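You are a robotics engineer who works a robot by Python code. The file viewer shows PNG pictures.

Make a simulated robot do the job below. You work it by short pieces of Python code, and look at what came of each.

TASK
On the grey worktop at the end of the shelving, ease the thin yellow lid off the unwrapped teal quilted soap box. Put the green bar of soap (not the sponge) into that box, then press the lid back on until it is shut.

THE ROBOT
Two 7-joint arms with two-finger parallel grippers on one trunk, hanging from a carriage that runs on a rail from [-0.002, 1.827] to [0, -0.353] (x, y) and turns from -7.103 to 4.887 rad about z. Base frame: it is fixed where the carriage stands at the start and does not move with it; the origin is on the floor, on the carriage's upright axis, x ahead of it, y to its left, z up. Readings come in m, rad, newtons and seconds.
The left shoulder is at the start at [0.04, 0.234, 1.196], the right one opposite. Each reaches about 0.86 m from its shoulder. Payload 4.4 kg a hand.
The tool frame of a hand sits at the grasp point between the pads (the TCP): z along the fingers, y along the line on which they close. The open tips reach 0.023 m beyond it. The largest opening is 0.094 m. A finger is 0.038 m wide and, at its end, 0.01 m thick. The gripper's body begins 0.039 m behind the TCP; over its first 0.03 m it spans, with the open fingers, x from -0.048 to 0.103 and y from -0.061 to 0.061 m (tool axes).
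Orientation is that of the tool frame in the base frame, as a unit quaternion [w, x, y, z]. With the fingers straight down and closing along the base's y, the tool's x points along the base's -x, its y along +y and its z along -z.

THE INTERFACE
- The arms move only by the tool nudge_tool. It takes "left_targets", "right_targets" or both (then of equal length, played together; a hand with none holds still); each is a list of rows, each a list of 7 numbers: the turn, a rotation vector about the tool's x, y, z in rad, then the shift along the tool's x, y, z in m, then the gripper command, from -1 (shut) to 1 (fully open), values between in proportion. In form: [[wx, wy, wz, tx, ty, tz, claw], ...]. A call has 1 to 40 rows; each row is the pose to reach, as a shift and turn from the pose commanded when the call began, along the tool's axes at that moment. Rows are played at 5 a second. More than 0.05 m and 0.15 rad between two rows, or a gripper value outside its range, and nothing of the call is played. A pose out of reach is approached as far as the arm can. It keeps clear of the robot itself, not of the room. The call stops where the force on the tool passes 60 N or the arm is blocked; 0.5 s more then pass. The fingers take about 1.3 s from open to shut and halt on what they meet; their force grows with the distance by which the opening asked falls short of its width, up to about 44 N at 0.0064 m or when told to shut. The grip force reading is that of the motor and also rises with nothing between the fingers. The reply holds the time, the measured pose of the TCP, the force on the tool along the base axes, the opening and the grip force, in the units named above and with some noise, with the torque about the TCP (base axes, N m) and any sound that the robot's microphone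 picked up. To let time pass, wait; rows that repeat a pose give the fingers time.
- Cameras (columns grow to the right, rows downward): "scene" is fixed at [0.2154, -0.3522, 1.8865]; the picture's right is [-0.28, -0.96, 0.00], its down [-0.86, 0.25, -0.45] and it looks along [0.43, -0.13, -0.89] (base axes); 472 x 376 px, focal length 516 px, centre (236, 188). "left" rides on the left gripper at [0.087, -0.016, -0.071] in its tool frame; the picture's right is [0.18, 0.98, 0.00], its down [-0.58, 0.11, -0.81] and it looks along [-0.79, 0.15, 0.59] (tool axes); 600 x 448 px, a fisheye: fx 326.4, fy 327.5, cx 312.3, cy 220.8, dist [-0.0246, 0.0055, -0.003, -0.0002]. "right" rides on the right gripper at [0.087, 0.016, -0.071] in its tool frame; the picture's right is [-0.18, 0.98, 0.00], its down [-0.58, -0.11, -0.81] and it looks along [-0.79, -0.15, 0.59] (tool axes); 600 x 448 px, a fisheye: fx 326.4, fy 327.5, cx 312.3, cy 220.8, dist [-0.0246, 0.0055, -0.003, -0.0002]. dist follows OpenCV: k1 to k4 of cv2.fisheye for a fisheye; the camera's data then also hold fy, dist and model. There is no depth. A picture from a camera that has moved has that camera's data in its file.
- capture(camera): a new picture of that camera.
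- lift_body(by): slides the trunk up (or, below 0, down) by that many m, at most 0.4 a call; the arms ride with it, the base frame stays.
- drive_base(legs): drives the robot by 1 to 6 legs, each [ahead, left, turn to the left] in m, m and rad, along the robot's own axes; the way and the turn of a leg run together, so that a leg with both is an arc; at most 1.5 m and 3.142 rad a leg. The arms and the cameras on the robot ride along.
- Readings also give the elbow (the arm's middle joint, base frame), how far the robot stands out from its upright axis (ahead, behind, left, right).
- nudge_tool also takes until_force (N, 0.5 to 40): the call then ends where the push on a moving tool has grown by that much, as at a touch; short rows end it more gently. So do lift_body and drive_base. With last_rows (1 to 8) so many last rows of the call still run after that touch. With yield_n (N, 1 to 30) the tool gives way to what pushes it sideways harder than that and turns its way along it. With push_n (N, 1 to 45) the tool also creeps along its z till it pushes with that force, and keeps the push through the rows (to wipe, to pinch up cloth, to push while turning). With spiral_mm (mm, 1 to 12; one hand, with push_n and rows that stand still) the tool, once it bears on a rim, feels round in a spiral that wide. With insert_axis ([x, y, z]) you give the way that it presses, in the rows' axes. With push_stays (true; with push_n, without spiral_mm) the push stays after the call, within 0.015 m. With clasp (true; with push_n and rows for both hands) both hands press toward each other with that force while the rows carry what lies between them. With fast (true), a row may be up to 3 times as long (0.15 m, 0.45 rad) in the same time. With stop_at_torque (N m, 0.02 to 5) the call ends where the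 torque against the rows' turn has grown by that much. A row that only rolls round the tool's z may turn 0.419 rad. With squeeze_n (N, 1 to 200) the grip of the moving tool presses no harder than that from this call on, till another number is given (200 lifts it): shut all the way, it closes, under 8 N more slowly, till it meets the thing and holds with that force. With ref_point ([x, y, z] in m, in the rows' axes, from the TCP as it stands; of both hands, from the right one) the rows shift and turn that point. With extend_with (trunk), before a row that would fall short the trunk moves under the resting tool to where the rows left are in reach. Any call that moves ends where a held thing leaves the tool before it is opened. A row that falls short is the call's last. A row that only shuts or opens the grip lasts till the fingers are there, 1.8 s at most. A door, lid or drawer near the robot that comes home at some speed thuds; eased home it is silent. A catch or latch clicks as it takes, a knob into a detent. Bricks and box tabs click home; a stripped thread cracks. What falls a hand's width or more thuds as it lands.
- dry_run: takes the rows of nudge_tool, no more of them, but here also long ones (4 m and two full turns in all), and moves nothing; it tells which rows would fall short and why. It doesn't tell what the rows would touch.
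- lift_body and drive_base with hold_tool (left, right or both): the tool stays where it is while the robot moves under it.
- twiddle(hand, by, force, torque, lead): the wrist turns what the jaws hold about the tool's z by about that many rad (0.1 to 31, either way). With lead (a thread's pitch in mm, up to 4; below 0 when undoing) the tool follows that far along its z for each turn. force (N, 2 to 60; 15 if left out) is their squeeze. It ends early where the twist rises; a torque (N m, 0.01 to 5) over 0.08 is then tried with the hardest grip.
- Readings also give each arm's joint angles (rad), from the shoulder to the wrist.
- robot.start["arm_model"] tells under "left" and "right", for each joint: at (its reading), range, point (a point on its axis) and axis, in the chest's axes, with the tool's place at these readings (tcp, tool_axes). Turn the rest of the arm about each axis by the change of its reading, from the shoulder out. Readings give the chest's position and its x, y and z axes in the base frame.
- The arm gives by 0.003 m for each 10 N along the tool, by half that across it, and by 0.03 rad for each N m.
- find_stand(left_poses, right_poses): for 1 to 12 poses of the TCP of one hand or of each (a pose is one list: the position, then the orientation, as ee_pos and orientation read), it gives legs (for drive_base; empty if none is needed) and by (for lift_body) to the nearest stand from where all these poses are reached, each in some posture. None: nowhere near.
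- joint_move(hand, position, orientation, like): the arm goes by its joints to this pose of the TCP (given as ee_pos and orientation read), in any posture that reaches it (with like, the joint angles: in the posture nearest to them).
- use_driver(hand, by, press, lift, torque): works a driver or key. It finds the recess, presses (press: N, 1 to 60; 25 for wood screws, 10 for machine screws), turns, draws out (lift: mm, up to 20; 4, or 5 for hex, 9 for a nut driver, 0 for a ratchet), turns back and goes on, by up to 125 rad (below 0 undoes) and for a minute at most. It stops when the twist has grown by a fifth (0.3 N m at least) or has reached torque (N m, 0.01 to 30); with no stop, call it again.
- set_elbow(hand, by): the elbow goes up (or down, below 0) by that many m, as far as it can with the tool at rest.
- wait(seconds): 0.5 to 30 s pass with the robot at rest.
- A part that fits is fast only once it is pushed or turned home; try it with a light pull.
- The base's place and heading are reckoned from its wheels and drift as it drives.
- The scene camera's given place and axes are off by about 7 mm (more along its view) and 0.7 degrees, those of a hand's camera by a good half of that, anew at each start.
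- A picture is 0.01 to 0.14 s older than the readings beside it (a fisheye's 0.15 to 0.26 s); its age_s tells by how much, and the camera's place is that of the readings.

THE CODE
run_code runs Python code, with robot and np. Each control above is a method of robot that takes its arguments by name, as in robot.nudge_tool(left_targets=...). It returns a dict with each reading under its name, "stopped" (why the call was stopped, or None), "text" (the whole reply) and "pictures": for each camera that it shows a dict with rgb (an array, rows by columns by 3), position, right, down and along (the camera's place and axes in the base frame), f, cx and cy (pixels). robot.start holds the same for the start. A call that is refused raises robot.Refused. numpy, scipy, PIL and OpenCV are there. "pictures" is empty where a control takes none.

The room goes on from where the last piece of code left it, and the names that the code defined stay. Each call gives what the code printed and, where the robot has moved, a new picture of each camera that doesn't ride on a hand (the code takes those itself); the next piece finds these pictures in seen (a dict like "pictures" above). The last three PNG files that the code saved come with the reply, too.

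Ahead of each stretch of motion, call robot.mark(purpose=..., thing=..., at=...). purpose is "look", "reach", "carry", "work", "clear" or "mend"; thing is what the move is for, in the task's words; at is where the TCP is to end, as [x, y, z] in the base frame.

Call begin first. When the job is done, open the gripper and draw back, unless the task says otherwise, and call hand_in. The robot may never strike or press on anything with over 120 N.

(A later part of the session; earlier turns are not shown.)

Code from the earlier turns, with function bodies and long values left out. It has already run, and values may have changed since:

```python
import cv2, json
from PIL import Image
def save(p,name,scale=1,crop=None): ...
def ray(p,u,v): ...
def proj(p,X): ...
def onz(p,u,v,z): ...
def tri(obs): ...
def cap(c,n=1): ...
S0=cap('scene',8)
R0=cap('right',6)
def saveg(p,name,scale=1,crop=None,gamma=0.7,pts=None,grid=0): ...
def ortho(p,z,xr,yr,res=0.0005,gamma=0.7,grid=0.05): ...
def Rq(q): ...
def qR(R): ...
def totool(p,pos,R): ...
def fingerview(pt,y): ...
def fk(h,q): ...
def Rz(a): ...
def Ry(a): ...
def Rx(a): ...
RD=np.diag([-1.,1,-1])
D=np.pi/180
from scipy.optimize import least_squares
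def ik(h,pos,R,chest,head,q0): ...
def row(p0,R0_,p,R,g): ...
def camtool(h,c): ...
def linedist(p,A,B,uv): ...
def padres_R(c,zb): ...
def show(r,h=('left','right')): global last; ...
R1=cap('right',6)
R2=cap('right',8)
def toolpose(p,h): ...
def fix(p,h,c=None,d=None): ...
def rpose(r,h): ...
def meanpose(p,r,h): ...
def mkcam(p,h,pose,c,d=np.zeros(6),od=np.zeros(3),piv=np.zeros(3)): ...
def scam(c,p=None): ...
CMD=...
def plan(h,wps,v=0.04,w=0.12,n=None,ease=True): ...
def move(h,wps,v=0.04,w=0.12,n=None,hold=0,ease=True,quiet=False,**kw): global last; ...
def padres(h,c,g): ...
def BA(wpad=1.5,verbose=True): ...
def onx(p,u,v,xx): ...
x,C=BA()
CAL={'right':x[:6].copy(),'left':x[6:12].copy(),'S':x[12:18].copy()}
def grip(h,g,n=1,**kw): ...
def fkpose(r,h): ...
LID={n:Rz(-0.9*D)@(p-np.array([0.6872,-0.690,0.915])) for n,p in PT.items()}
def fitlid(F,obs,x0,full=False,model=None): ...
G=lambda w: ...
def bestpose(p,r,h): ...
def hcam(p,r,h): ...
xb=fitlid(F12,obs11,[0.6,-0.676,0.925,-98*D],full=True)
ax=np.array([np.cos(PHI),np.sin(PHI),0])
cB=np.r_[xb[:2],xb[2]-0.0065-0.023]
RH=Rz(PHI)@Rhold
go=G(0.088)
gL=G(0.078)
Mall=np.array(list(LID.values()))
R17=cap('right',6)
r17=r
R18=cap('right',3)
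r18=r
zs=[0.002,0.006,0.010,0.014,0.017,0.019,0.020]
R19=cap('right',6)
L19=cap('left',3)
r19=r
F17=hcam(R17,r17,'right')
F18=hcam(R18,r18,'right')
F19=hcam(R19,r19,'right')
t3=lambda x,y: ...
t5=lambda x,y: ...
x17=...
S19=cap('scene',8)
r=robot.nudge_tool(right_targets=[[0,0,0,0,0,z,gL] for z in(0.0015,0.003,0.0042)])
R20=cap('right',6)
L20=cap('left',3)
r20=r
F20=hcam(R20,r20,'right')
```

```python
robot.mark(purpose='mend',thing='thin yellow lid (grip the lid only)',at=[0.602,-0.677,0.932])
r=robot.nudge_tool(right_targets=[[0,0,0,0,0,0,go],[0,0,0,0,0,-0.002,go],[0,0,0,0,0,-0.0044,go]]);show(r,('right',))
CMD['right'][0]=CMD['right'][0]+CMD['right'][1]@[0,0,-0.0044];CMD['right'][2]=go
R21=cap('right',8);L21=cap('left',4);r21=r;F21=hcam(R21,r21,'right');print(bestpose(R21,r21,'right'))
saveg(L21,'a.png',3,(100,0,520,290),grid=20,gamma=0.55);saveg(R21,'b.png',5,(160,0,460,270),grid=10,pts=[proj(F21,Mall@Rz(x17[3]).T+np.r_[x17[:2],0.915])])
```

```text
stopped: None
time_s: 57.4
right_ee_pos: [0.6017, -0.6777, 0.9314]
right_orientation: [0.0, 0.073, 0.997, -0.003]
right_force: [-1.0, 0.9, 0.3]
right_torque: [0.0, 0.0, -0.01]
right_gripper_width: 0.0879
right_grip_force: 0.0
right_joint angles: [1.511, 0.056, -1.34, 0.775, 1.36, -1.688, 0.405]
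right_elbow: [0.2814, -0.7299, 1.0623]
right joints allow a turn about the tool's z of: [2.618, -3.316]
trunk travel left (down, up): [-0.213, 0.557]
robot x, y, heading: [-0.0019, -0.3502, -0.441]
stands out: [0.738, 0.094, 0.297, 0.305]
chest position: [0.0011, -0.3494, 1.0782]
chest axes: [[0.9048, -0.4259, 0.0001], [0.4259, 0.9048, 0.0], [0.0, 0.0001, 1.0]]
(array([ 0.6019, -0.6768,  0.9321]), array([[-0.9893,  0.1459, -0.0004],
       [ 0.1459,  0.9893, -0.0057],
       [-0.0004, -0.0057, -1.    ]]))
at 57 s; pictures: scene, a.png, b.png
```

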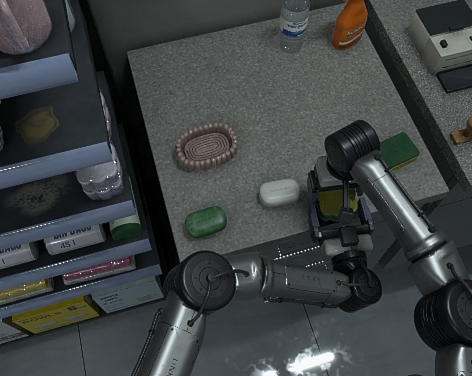

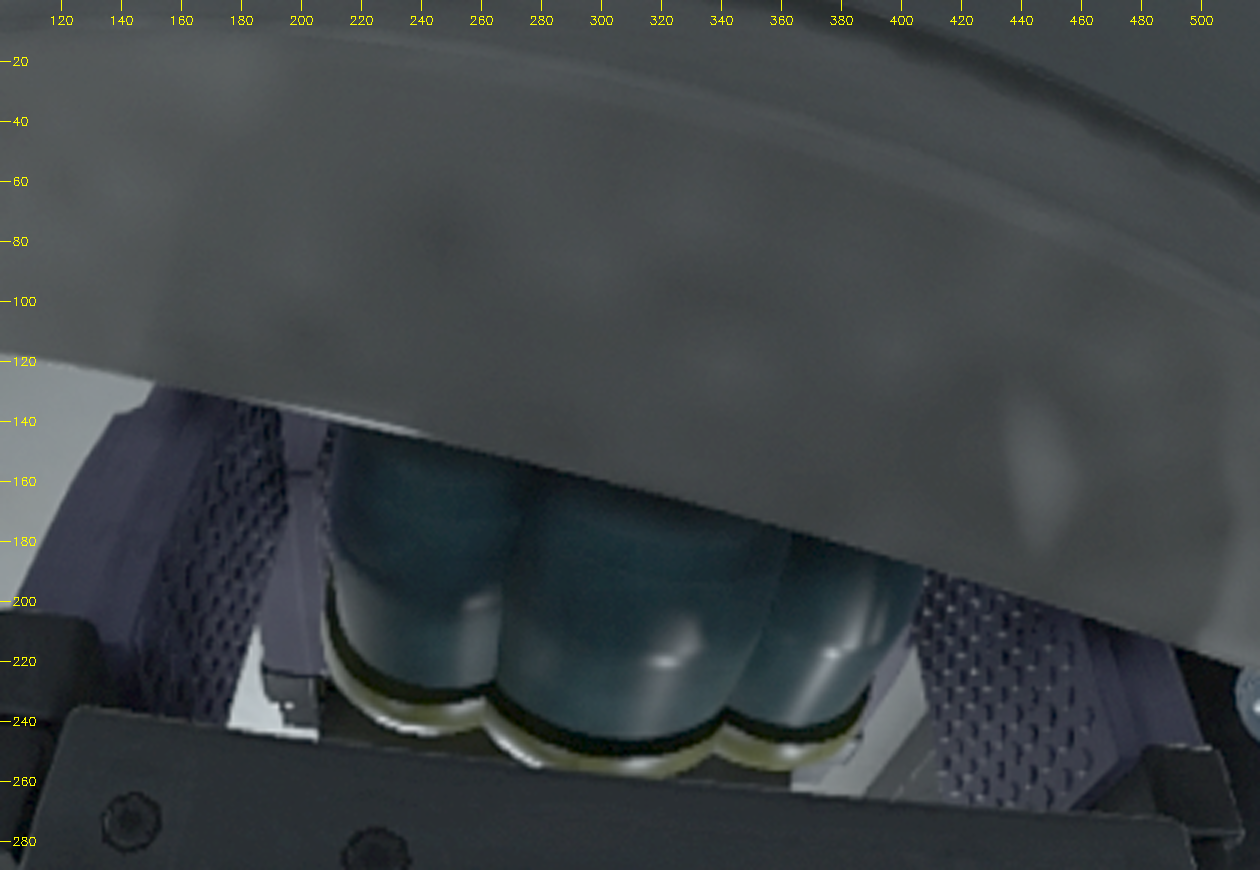

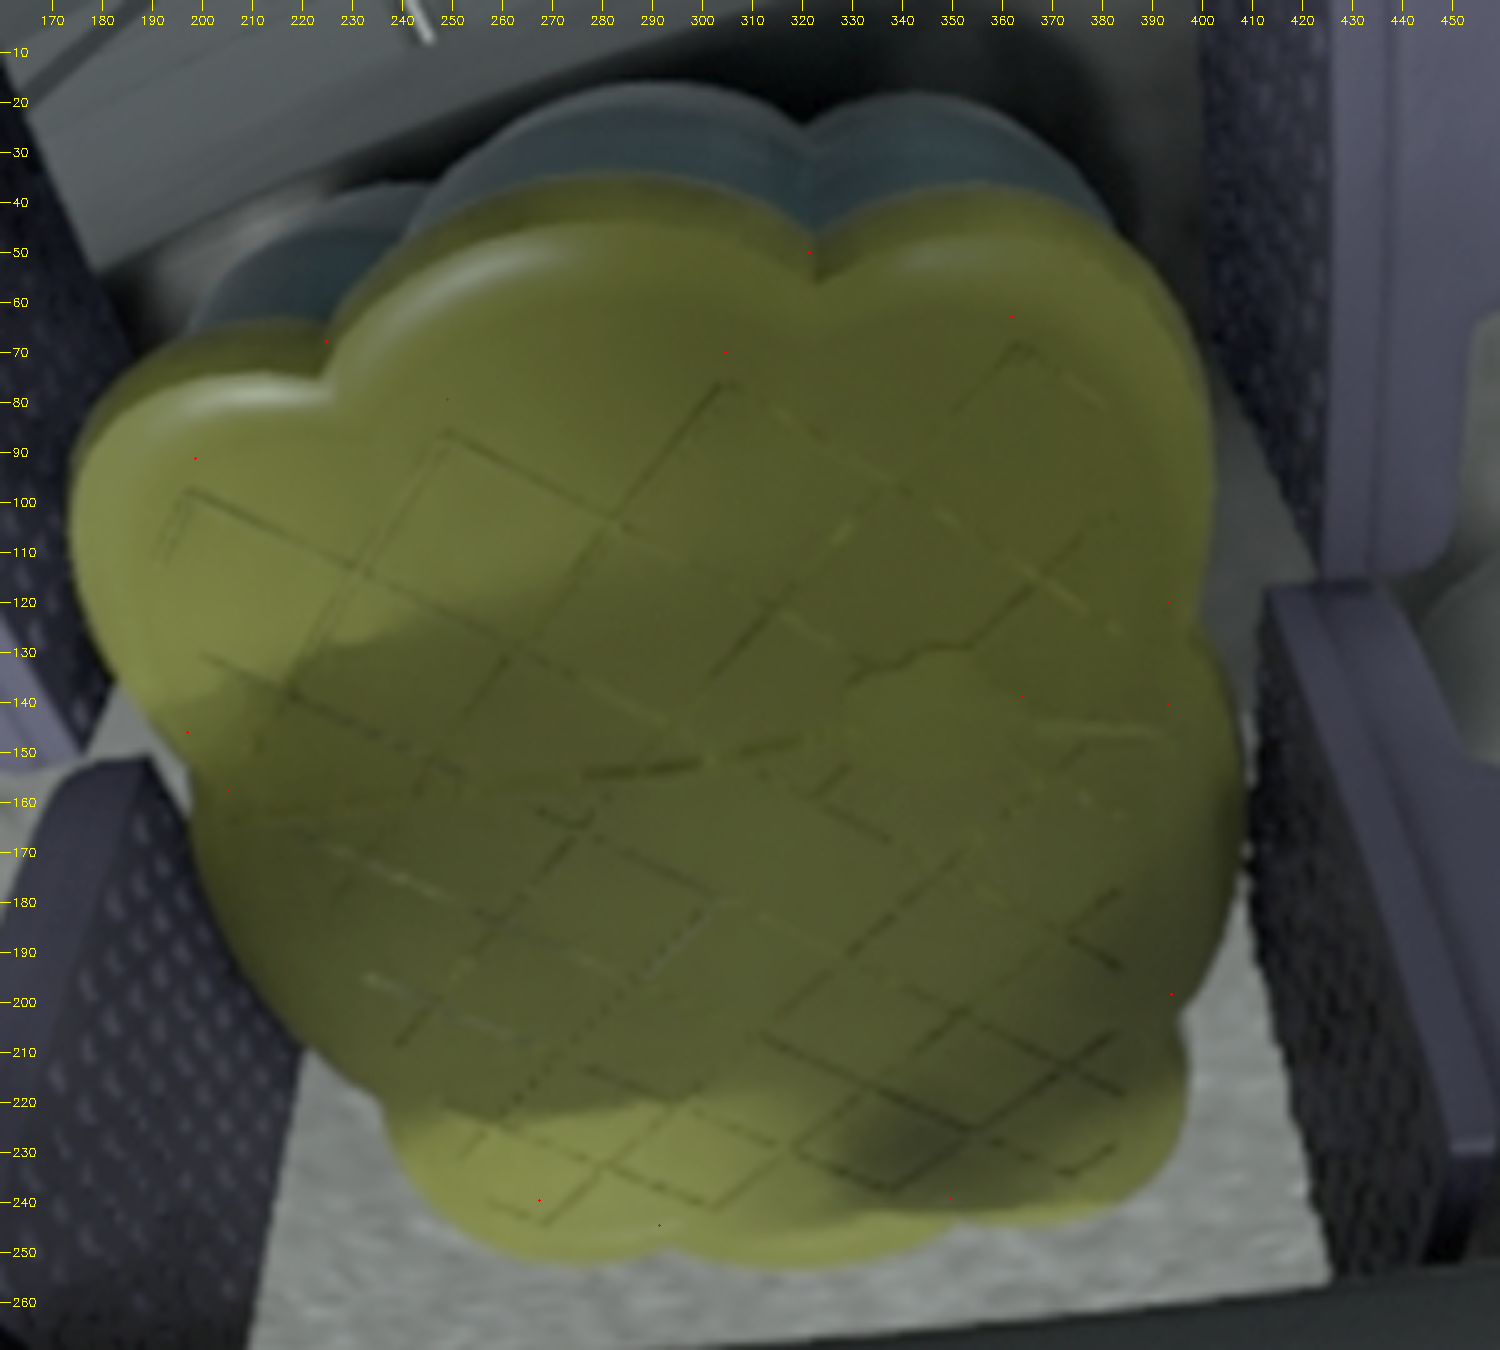

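```python
x21=fitlid(F21,dict(q1=t5(187,488),q2=t5(444,430),q3=t5(722,382),q4=t5(1016,342),q5=t5(545,1225),n6=t5(380,1101),n2=t5(1180,1016),n5=t5(190,768),n8=t5(668,1248),n4=t5(956,1221),n7=t5(327,379)),xb[:4],full=True)
gl=G(0.079)
robot.mark(purpose='work',thing='thin yellow lid (lift it off)',at=[0.602,-0.677,0.952])
r=robot.nudge_tool(right_targets=[[-0.001,0,0,0,0,0,gl]][:0]+[[0,0,0,-0.001,0,0,gl]]*3);show(r,('right',))
CMD['right'][0]=CMD['right'][0]+CMD['right'][1]@[-0.001,0,0];CMD['right'][2]=gl
R22=cap('right',6);r22=r;LIDHOME=[CMD['right'][0].copy(),CMD['right'][1].copy()];print(bestpose(R22,r22,'right'))
if r['right_grip_force']>6:
    r=move('right',[(CMD['right'][0]+[0,0,0.018],CMD['right'][1],gl)],v=0.004,until_force=6)
R23=cap('right',6);L23=cap('left',4);r23=r
saveg(L23,'a.png',3,(100,0,520,290),grid=20,gamma=0.55);saveg(R22,'b.png',3,(100,0,520,290),grid=20);saveg(R23,'c.png',3,(100,0,520,290),grid=20)
```

```text
pos [ 0.6025 -0.6774  0.9171] deg [-97.8971  -0.0484  -0.2096] res [ 0.9  0.8  0.3  0.3  0.6  0.1 -0.3  0.1  0.3 -0.1 -0.3  0.6 -0.2  0.1
 -0.4 -0.7 -0.3 -0.1  0.5 -0.4 -1.  -0.8]
stopped: None
time_s: 58.6
right_ee_pos: [0.6023, -0.6767, 0.9317]
right_orientation: [0.0, 0.073, 0.997, -0.003]
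right_force: [0.0, -0.5, 0.6]
right_mean force: [0.0, -0.12, -0.03]
right_torque: [-0.03, 0.0, 0.01]
right_gripper_width: 0.0809
right_grip_force: 7.6
right_joint angles: [1.511, 0.052, -1.34, 0.766, 1.36, -1.686, 0.4]
right_elbow: [0.2804, -0.7282, 1.0633]
right joints allow a turn about the tool's z of: [2.618, -3.316]
trunk travel left (down, up): [-0.213, 0.557]
robot x, y, heading: [-0.0019, -0.3502, -0.441]
stands out: [0.738, 0.094, 0.297, 0.303]
chest position: [0.0011, -0.3493, 1.0782]
chest axes: [[0.9048, -0.4259, 0.0], [0.4259, 0.9048, 0.0], [0.0, 0.0, 1.0]]
(array([ 0.6023, -0.6768,  0.932 ]), array([[-0.9893,  0.1458, -0.0007],
       [ 0.1458,  0.9893, -0.0053],
       [-0.0001, -0.0054, -1.    ]]))
stopped: None
time_s: 60.3
right_ee_pos: [0.6024, -0.677, 0.9501]
right_orientation: [0.001, 0.073, 0.997, -0.003]
right_force: [-0.4, 0.1, -0.1]
right_torque: [0.01, 0.0, -0.01]
right_gripper_width: 0.0809
right_grip_force: 7.5
right_joint angles: [1.538, 0.045, -1.326, 0.752, 1.365, -1.712, 0.394]
right_elbow: [0.2824, -0.7283, 1.0735]
right joints allow a turn about the tool's z of: [2.618, -3.316]
trunk travel left (down, up): [-0.213, 0.557]
robot x, y, heading: [-0.0019, -0.3502, -0.441]
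stands out: [0.739, 0.094, 0.297, 0.301]
chest position: [0.001, -0.3494, 1.0782]
chest axes: [[0.9048, -0.4259, 0.0], [0.4259, 0.9048, 0.0], [0.0, 0.0, 1.0]]
at 60 s; pictures: scene, a.png, b.png, c.png
```

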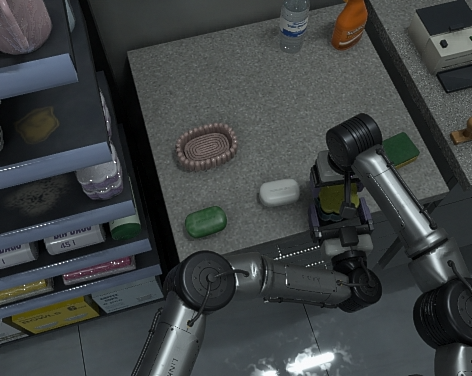

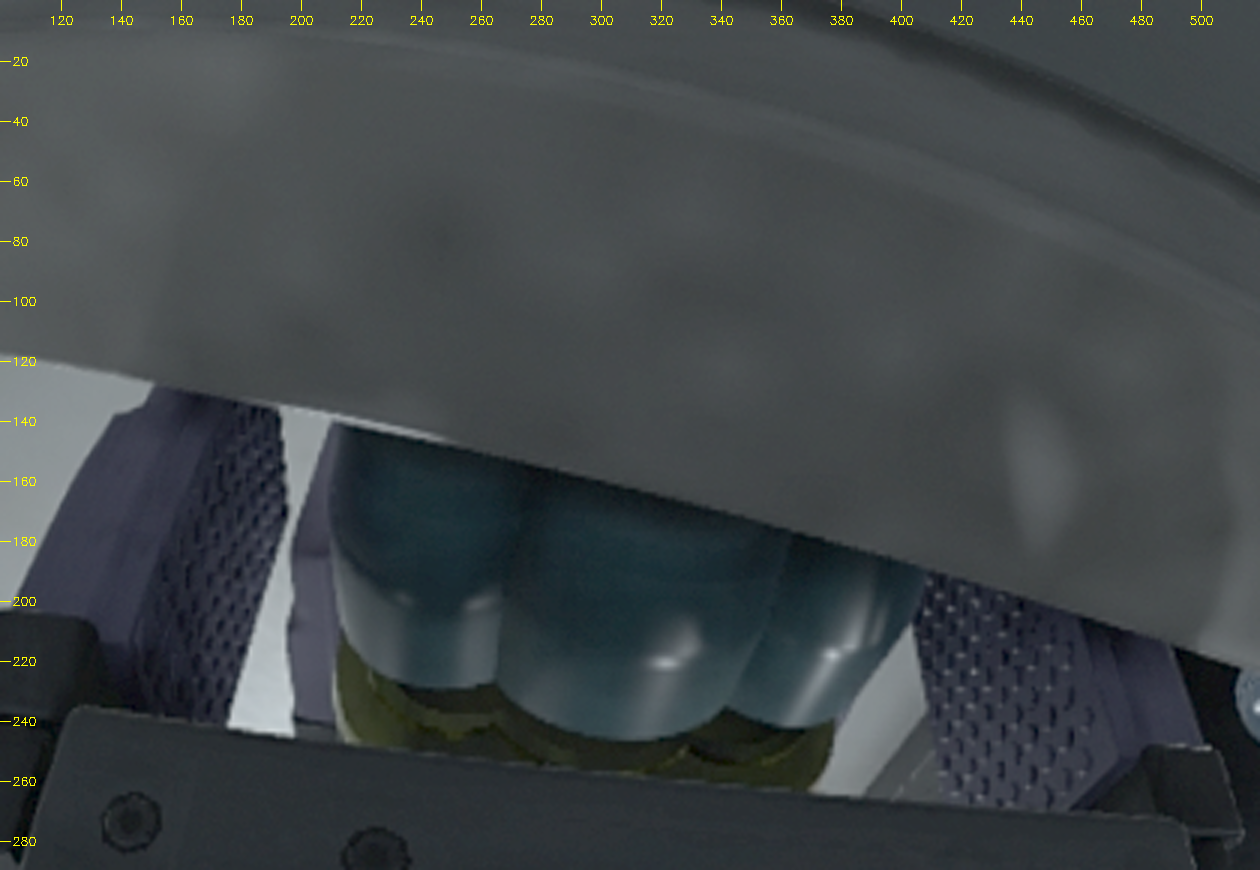

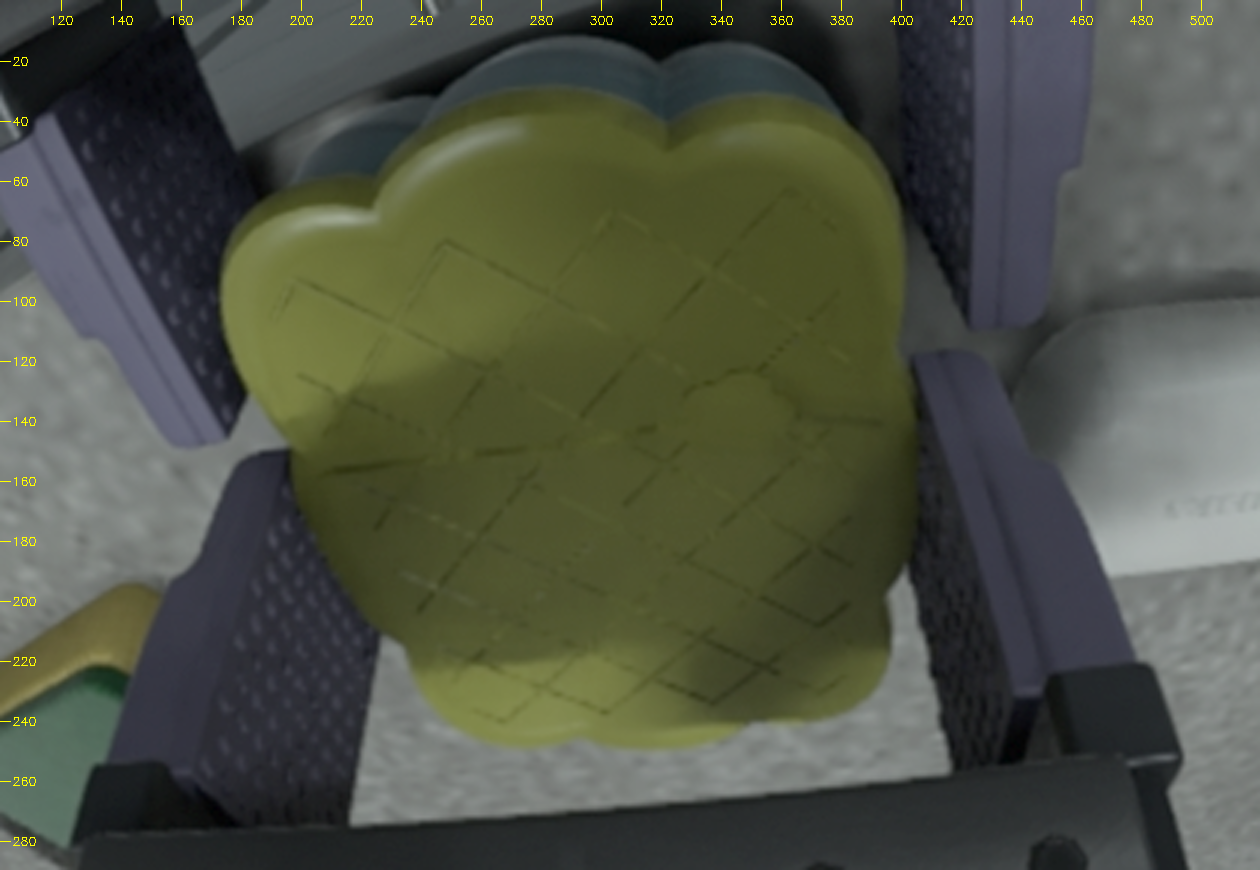

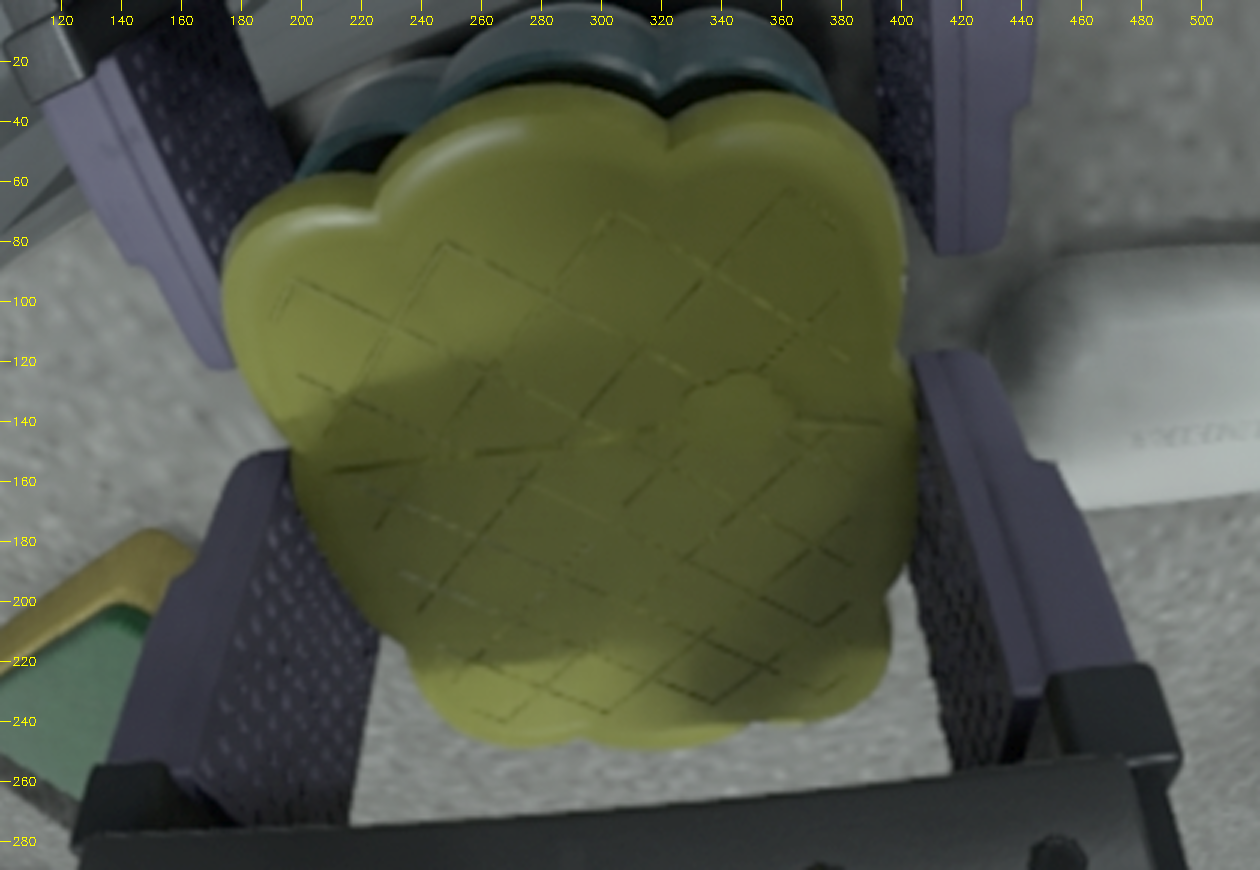

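```python
BOXW=np.array([0.6025,-0.6774]);YAWW=-8.0*D
def move2(lw,rw,lv=(0.03,0.125),rv=(0.03,0.125),ldelay=0,rdelay=0,dry=False,**kw):
    lr,le=plan('left',lw,*lv);rr,re_=plan('right',rw,*rv)
    lr=[[0,0,0,0,0,0,CMD['left'][2]]]*ldelay+lr;rr=[[0,0,0,0,0,0,CMD['right'][2]]]*rdelay+rr
    n=max(len(lr),len(rr));print(len(lr),len(rr));lr+=[lr[-1]]*(n-len(lr));rr+=[rr[-1]]*(n-len(rr))
    d=robot.dry_run(left_targets=lr,right_targets=rr)['text'];print(d)
    if dry: return
    if 'every row is in reach' not in d: raise RuntimeError(d)
    r=robot.nudge_tool(left_targets=lr,right_targets=rr,**kw);show(r)
    if r['stopped'] is None: CMD['left']=le;CMD['right']=re_
    return r
CMD['left'][2]=1
SOAP=np.array([0.618,-0.403]);RS=Rz(-86.5*D)@RD
lw=[(cB-0.10*ax+[0,0,0.006],RH,1),([0.51,-0.60,0.945],Rz(-25*D)@Ry(-62*D)@RD,1),([0.565,-0.48,0.985],Rz(-58*D)@Ry(-27*D)@RD,1),([*SOAP,0.965],RS,1)]
rw=[(CMD['right'][0]+[0,-0.02,0.015],CMD['right'][1],gl),([0.612,-0.835,0.98],Rz(-12*D)@Ry(-20*D)@RD,gl)]
robot.mark(purpose='reach',thing='green bar of soap',at=[0.618,-0.403,0.903])
r=move2(lw,rw,lv=(0.028,0.125),rv=(0.017,0.06))
R24=cap('right',6);L24=cap('left',8);S24=cap('scene',8);r24=r
saveg(L24,'a.png',2,grid=20,gamma=0.6);saveg(R24,'b.png',2,grid=20);saveg(S24,'c.png',10,(290,150,390,250),grid=10,gamma=0.55)
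```

```text
21 12
every row is in reach
stopped: None
time_s: 64.9
left_ee_pos: [0.6176, -0.4024, 0.9658]
left_orientation: [-0.001, 0.685, 0.728, -0.003]
left_force: [0.9, -0.6, 0.2]
left_torque: [-0.01, 0.0, 0.03]
left_gripper_width: 0.0941
left_grip_force: 0.0
left_joint angles: [1.801, 0.667, -1.784, 1.552, 1.758, -1.506, -0.211]
left_elbow: [0.4989, -0.0977, 1.1425]
right_ee_pos: [0.6117, -0.834, 0.98]
right_orientation: [0.174, 0.102, 0.979, -0.021]
right_force: [0.2, -0.5, -0.6]
right_torque: [0.0, 0.0, 0.0]
right_gripper_width: 0.0809
right_grip_force: 7.9
right_joint angles: [1.557, 0.297, -1.302, 0.805, 1.281, -1.412, 0.255]
right_elbow: [0.2361, -0.8084, 1.0817]
left joints allow a turn about the tool's z of: [2.793, -3.316]
right joints allow a turn about the tool's z of: [2.793, -3.142]
trunk travel left (down, up): [-0.213, 0.557]
robot x, y, heading: [-0.0019, -0.3502, -0.441]
stands out: [0.796, 0.094, 0.519, 0.392]
chest position: [0.0008, -0.3494, 1.0762]
chest axes: [[0.9048, -0.4259, 0.0], [0.4259, 0.9048, 0.0], [0.0, 0.0, 1.0]]
at 65 s; pictures: scene, a.png, b.png, c.png
```

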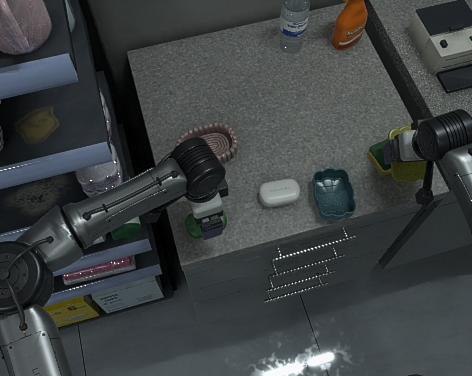

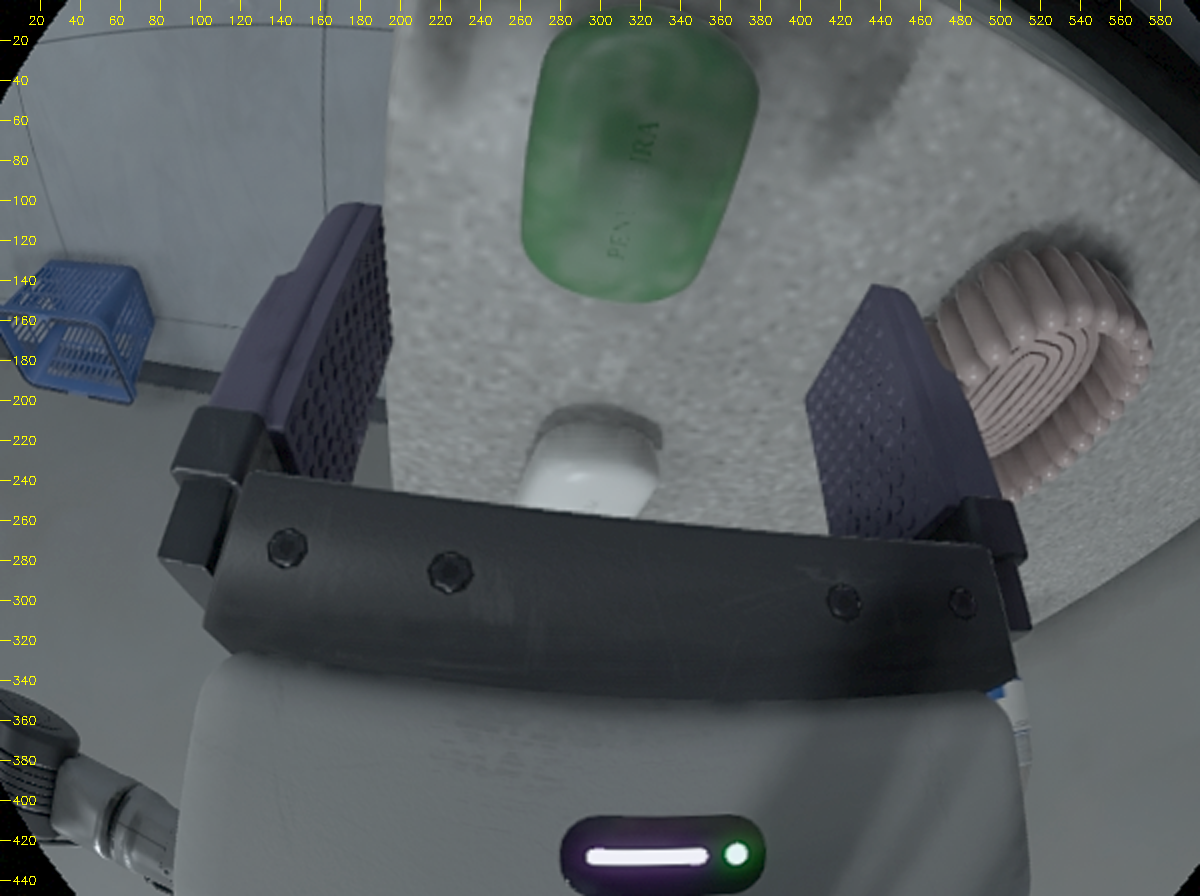

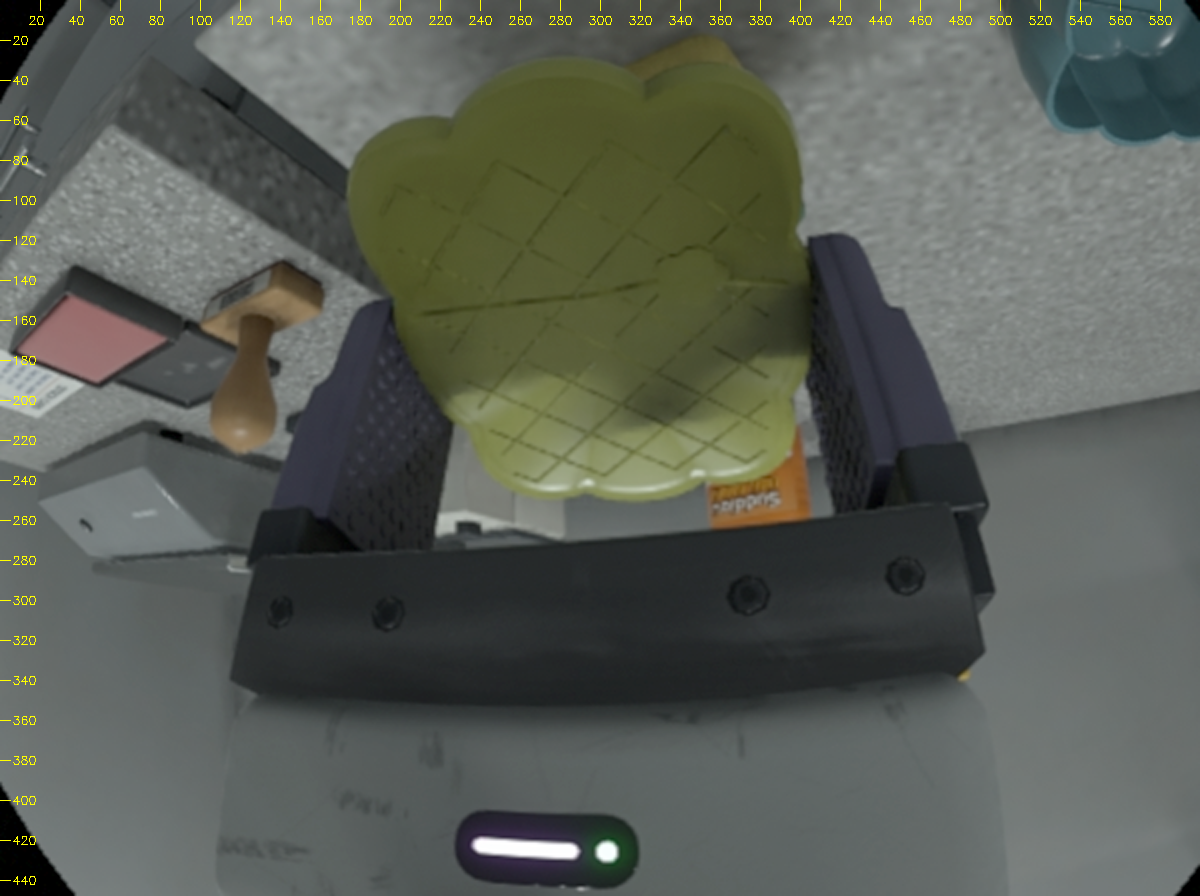

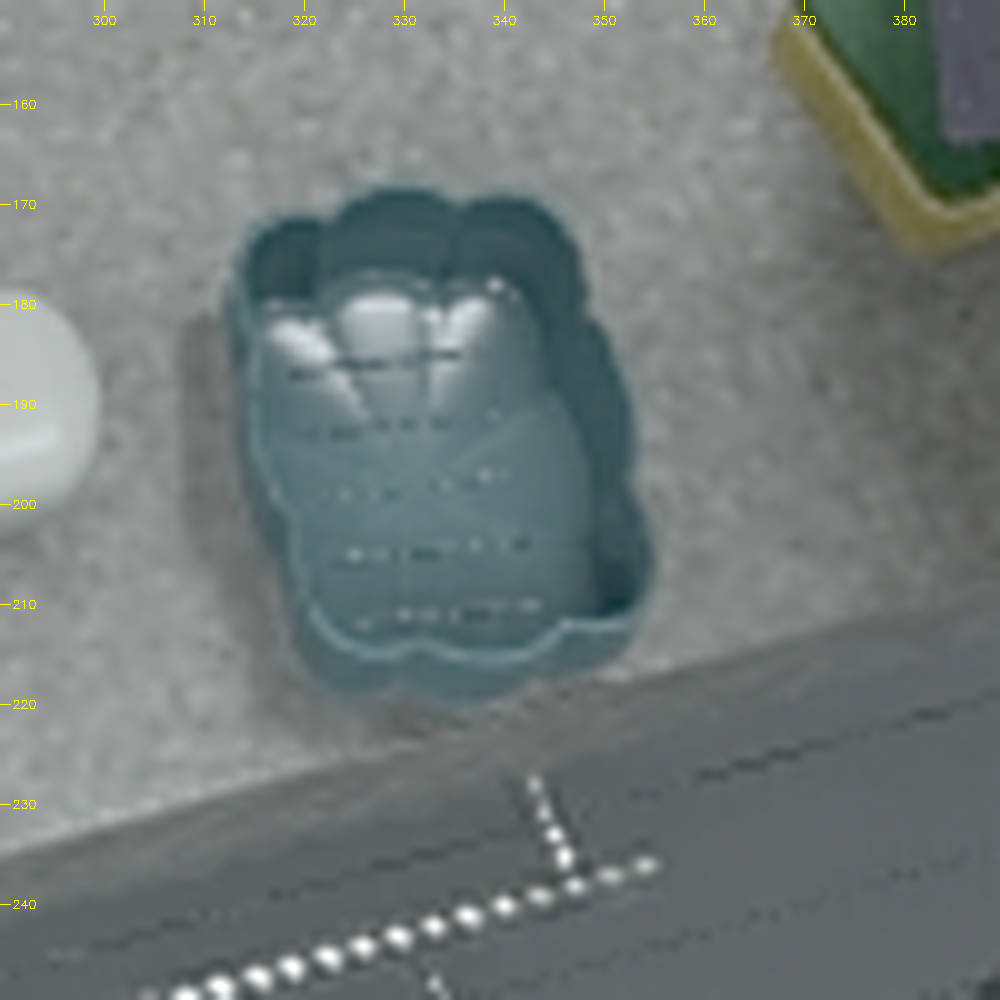

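```python
from scipy.spatial import ConvexHull
FL24=hcam(L24,r24,'left')
def contour(p,box,up=4):
    a=cv2.resize(p['rgb'][box[1]:box[3],box[0]:box[2]].astype(np.float32),None,fx=up,fy=up,interpolation=cv2.INTER_CUBIC)
    g=a[...,1]-(a[...,0]+a[...,2])/2;g=cv2.GaussianBlur(g,(0,0),2)
    bg=np.median(np.r_[g[:,0],g[:,-1],g[-1]]);fg=np.percentile(g[g>bg+6],35)
    m=(g>(bg+fg)/2).astype(np.uint8)
    c=max(cv2.findContours(m,cv2.RETR_EXTERNAL,cv2.CHAIN_APPROX_NONE)[0],key=cv2.contourArea)[:,0,:]
    c=(c+.5)/up-.5+box[:2];return c[::max(1,len(c)//60)]
SV=[(C['S'],contour(S0,(178,198,235,245))),(C['R0'],contour(R0,(335,132,402,180))),(C['R1'],contour(R1,(498,166,562,214))),(C['R2'],contour(R2,(514,178,578,240))),(FL24,contour(L24,(245,0,395,165)))]
def sup(x):
    cx,cy,yaw,a,b,c,e1,e2=x[:8]
    u,v=np.meshgrid(np.linspace(-np.pi,np.pi,90,endpoint=False),np.linspace(-np.pi/2,np.pi/2,31));sp=lambda t,e:np.sign(t)*abs(t)**e
    P=np.c_[(a*sp(np.cos(v),e1)*sp(np.cos(u),e2)).ravel(),(b*sp(np.cos(v),e1)*sp(np.sin(u),e2)).ravel(),(c*sp(np.sin(v),e1)).ravel()]
    return P@Rz(yaw).T+[cx,cy,0.8694+c]
def fs(x):
    P=sup(x);r=[]
    for i,(F,c) in enumerate(SV):
        h=ConvexHull(proj(F,P)+(x[8+2*i:10+2*i] if i<4 else 0));r+=list((c@h.equations[:,:2].T+h.equations[:,2]).max(1))
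    return np.r_[r,x[8:]*0.3]
o=least_squares(fs,np.r_[0.618,-0.403,0.06,0.028,0.042,0.014,0.5,0.5,np.zeros(8)],x_scale=[.001,.001,.02,.001,.001,.001,.1,.1]+[1]*8,loss='soft_l1')
print(o.x,o.x[2]/D,np.std(o.fun));xs=o.x
saveg(L24,'a.png',5,(240,0,400,170),grid=10,pts=[SV[4][1]])
Image.fromarray(np.hstack([ortho(FL24,0.885,(0.56,0.68),(-0.47,-0.34),0.00025,grid=0.02),ortho(scam(CAL['S'],S24),0.907,(0.54,0.66),(-0.74,-0.61),0.00025,grid=0.02)[:480]])).save('b.png') if 0 else None
Image.fromarray(ortho(scam(CAL['S'],S24),0.907,(0.52,0.68),(-0.75,-0.60),0.00025,grid=0.02)).save('b.png')
```

```text
[ 0.619  -0.4025  0.0716  0.0274  0.043   0.0167  0.7526  0.6029  0.4867
  0.2923 -0.8556  0.7781  0.5965  1.0642  1.2123  0.4058] 4.100895288057668 0.5478384339462471
at 65 s; pictures: a.png, b.png
```

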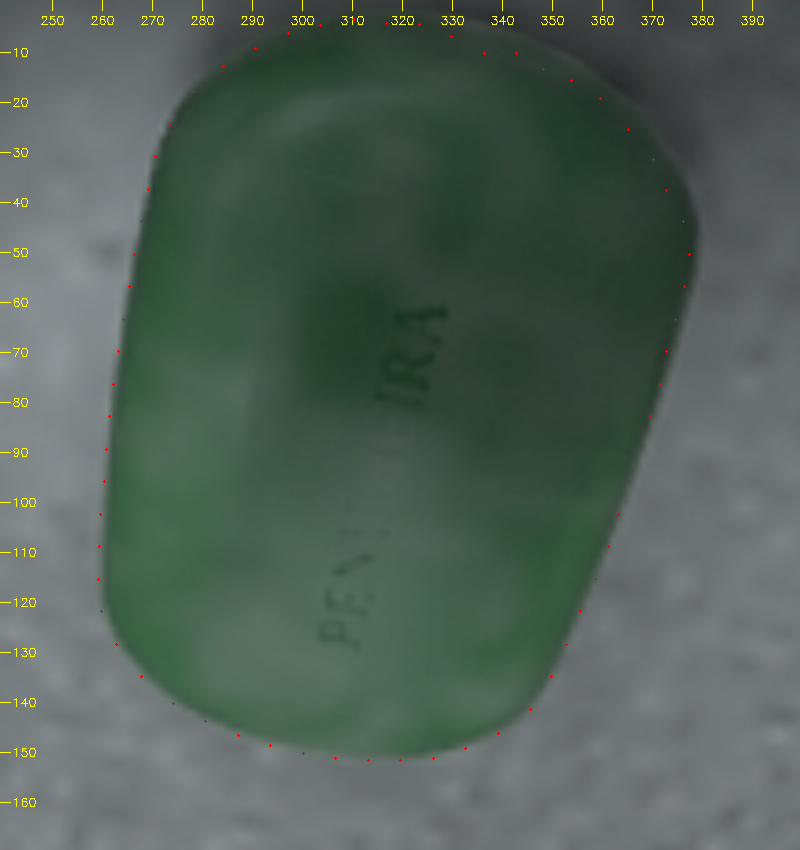

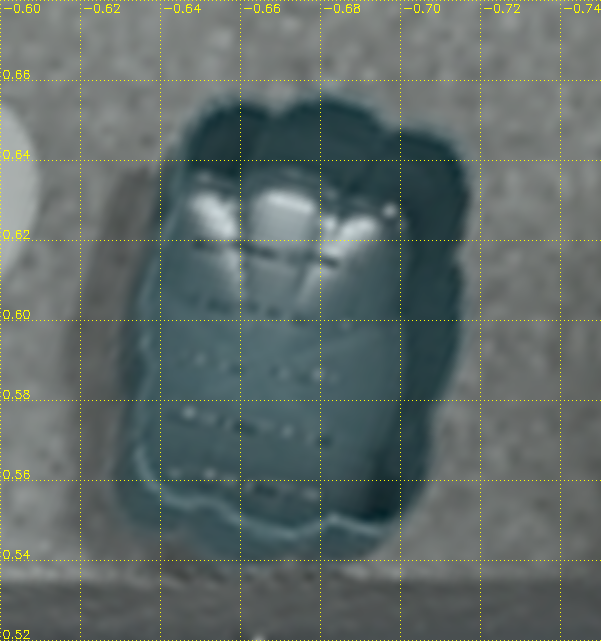

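```python
TILT=Ry(-6*D)@RD
RS=Rz(-85.9*D)@TILT;pS=np.array([0.6193,-0.402,0.8835])-0.023*RS[:,2]
robot.mark(purpose='reach',thing='green bar of soap',at=[float(z) for z in pS])
r=move('left',[(pS+[0,0,0.028],RS,G(0.076)),(pS,RS,G(0.076))],v=0.014,w=0.06)
gS=G(0.0525)
r=grip('left',gS,1)
L25=cap('left',4);r25=r
saveg(L25,'a.png',3,(100,0,520,290),grid=20,gamma=0.55)
```

```text
stopped: None
time_s: 66.7
left_ee_pos: [0.618, -0.3999, 0.9053]
left_orientation: [0.036, 0.681, 0.731, -0.034]
left_force: [0.6, -0.6, 0.4]
left_torque: [-0.01, 0.01, 0.0]
left_gripper_width: 0.0762
left_grip_force: 0.0
left_joint angles: [1.707, 0.716, -1.801, 1.602, 1.691, -1.33, -0.197]
left_elbow: [0.5031, -0.0824, 1.1111]
left joints allow a turn about the tool's z of: [2.793, -3.142]
trunk travel left (down, up): [-0.213, 0.557]
robot x, y, heading: [-0.0019, -0.3502, -0.441]
stands out: [0.796, 0.094, 0.535, 0.392]
chest position: [0.0002, -0.3486, 1.0755]
chest axes: [[0.9048, -0.4259, 0.0], [0.4259, 0.9048, 0.0], [0.0, 0.0, 1.0]]
stopped: None
time_s: 68.2
left_ee_pos: [0.6199, -0.3986, 0.9069]
left_orientation: [0.036, 0.681, 0.731, -0.034]
left_force: [-0.2, 0.0, 0.0]
left_mean force: [0.11, 0.02, 0.17]
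left_torque: [0.0, 0.0, -0.01]
left_gripper_width: 0.0545
left_grip_force: 15.5
left_joint angles: [1.707, 0.716, -1.799, 1.6, 1.693, -1.332, -0.197]
left_elbow: [0.5031, -0.0824, 1.1111]
left joints allow a turn about the tool's z of: [2.793, -3.142]
trunk travel left (down, up): [-0.213, 0.557]
robot x, y, heading: [-0.0019, -0.3502, -0.441]
stands out: [0.796, 0.094, 0.534, 0.392]
chest position: [0.0002, -0.3486, 1.0755]
chest axes: [[0.9048, -0.4259, 0.0], [0.4259, 0.9048, 0.0], [0.0, 0.0, 1.0]]
at 68 s; pictures: scene, a.png
```

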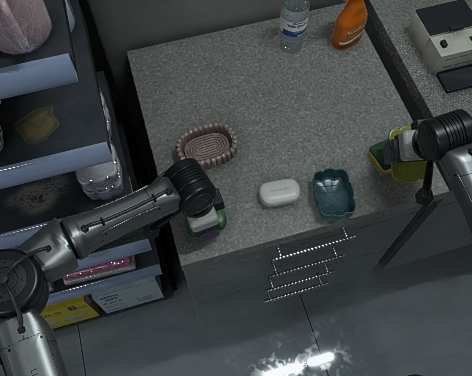

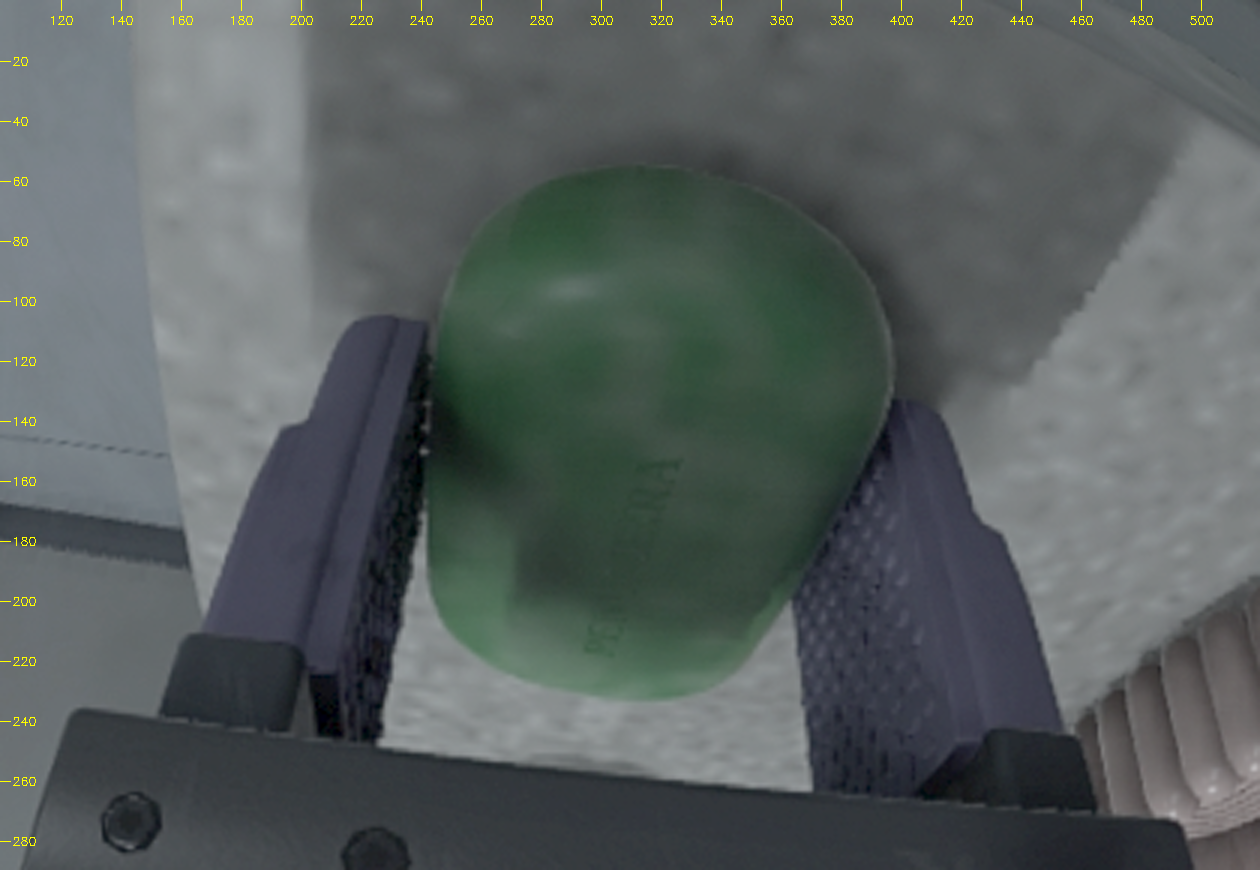

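```python
RDp=Rz(YAWW)@TILT
pD=lambda ztip: np.r_[BOXW,ztip]-0.023*RDp[:,2]
robot.mark(purpose='carry',thing='green bar of soap',at=[float(z) for z in pD(0.910)])
r=move('left',[(pS+[0,-0.002,0.022],RS,gS),([0.617,-0.435,0.962],Rz(-76*D)@TILT,gS),([0.604,-0.62,0.968],Rz(-22*D)@TILT,gS),(pD(0.934),RDp,gS)],v=0.026,w=0.12)
L26=cap('left',6);r26=r;FL26=hcam(L26,r26,'left');print(bestpose(L26,r26,'left'),CMD['left'][0],r['right_grip_force'])
NM=np.array([LID['n%d'%i] for i in range(1,9)])*[1,1,0]
saveg(L26,'a.png',3,(100,0,520,290),grid=20,gamma=0.55,pts=[proj(FL26,NM@Rz(YAWW-90*D).T+np.r_[BOXW,0.907])])
```

```text
stopped: None
time_s: 71.6
left_ee_pos: [0.5999, -0.6777, 0.956]
left_orientation: [0.054, 0.07, 0.996, -0.003]
left_force: [0.5, -1.5, 0.1]
left_torque: [0.03, -0.02, -0.03]
left_gripper_width: 0.0545
left_grip_force: 15.7
left_joint angles: [1.705, -0.152, -1.799, 0.599, 1.758, -1.489, 1.035]
left_elbow: [0.4289, -0.3878, 1.1163]
left joints allow a turn about the tool's z of: [4.014, -1.92]
trunk travel left (down, up): [-0.213, 0.557]
robot x, y, heading: [-0.0019, -0.3502, -0.441]
stands out: [0.795, 0.094, 0.3, 0.392]
chest position: [0.0, -0.3487, 1.0752]
chest axes: [[0.9048, -0.4258, -0.0001], [0.4258, 0.9048, -0.0002], [0.0002, 0.0001, 1.0]]
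(array([ 0.6002, -0.6776,  0.9556]), array([[-0.9844,  0.1405,  0.1063],
       [ 0.1398,  0.9901, -0.014 ],
       [-0.1072,  0.0011, -0.9942]])) [ 0.6001 -0.6771  0.9569] 8.4
at 72 s; pictures: scene, a.png
```

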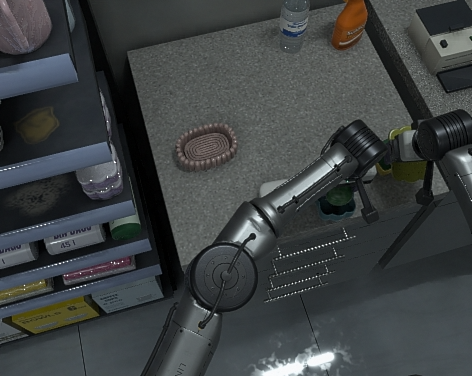

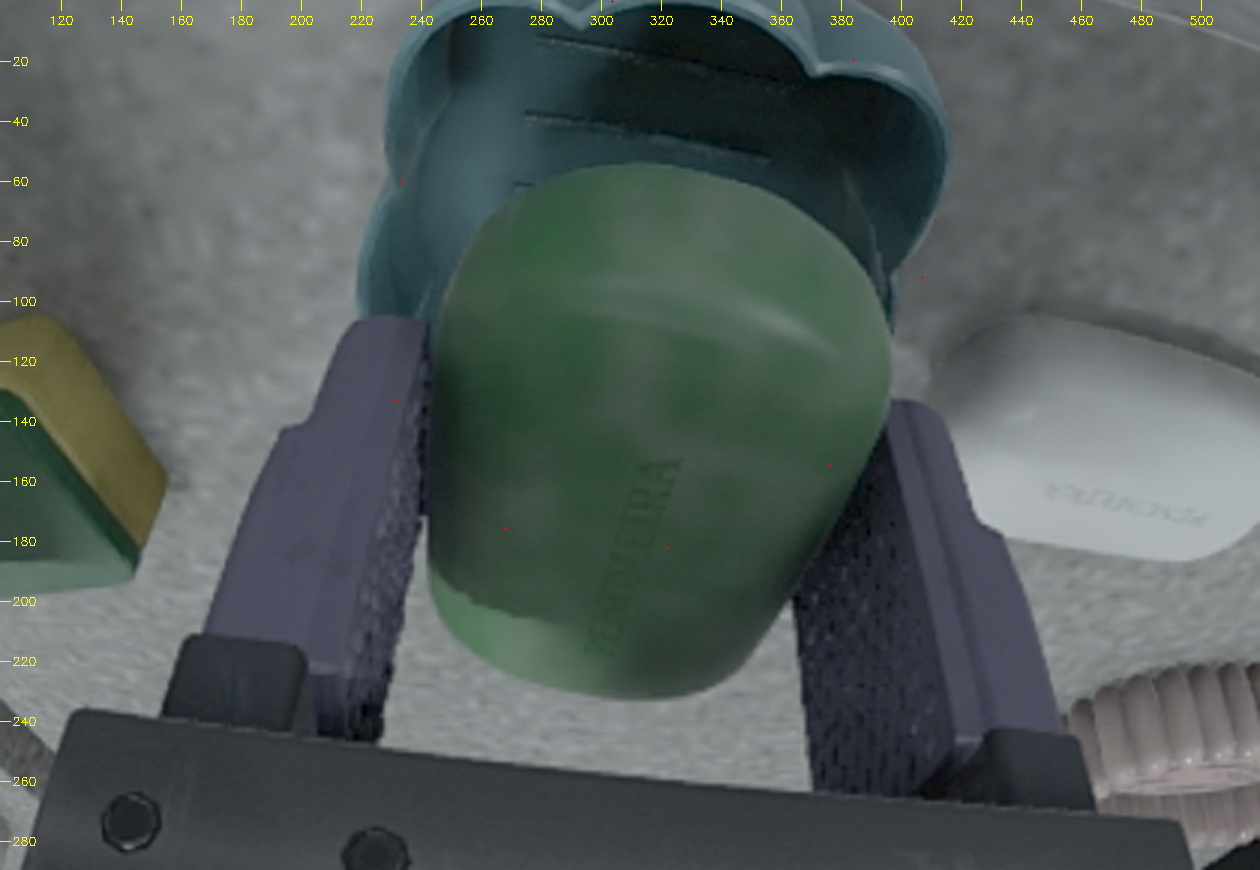

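```python
BODY={'n1':[-.036,-.0212,0],'n2':[-.036,.0212,0],'n5':[.036,-.0212,0],'n6':[.036,.0212,0],'n3':[-.015,-.0505,0],'n7':[.015,-.0505,0],'n4':[-.015,.0505,0],'n8':[.015,.0505,0]}
print({k:LID[k] for k in BODY})
fitlid(FL26,dict(n7=(292,5),n3=(372,21),n5=(229,59),n1=(397,91)),[*BOXW,0.907,-98*D],model=BODY)
SC=scam(CAL['S'],S24)
fitlid(SC,dict(n3=(331.5,214),n7=(345.5,212),n4=(322.5,171.5),n8=(335.5,170),n1=(318.3,201),n6=(348,180.5),n5=(353,199)),[*BOXW,0.907,-98*D],model=BODY)
for uv in[(331.5,214),(345.5,212),(322.5,171.5),(335.5,170)]: print(onz(SC,*uv,0.907))
FL23=hcam(L23,r23,'left');print([onz(FL23,*uv,0.907) for uv in[(265,227),(341.5,235)]])
F23=hcam(R23,r23,'right');print([onz(F23,*uv,0.907) for uv in[(319.5,29)]])
F24=hcam(R24,r24,'right')
Image.fromarray(np.hstack([ortho(F,0.907,(0.52,0.68),(-0.74,-0.61),0.0003,grid=0.02,gamma=0.55) for F in(FL26,F23,F24)])).save('b.png')
```

```text
{'n1': array([-0.0367, -0.0211, -0.001 ]), 'n2': array([-0.0371,  0.0214, -0.0001]), 'n5': array([ 0.0369, -0.0219, -0.0019]), 'n6': array([ 0.037 ,  0.0213, -0.0007]), 'n3': array([-0.0159, -0.0512, -0.0001]), 'n7': array([ 0.0136, -0.0521,  0.0011]), 'n4': array([-0.0149,  0.0513, -0.0005]), 'n8': array([ 0.0162,  0.0523, -0.0012])}
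pos [ 0.6039 -0.6811  0.9045] deg [-99.2036] res [-0.1 -1.2  0.3  0.2  0.5  1.1 -0.7  0. ]
pos [ 0.6102 -0.6827  0.8852] deg [-99.5633] res [-0.2 -0.3 -0.1  0.2 -0.2 -0.4  0.4 -0.3  0.5  1.   0.2  0.2 -0.7 -0.5]
[ 0.5544 -0.653   0.907 ]
[ 0.5507 -0.6821  0.907 ]
[ 0.6516 -0.6693  0.907 ]
[ 0.6474 -0.6971  0.907 ]
[array([ 0.5491, -0.6838,  0.907 ]), array([ 0.5538, -0.6552,  0.907 ])]
[array([ 0.5569, -0.6552,  0.907 ])]
at 72 s; pictures: b.png
```

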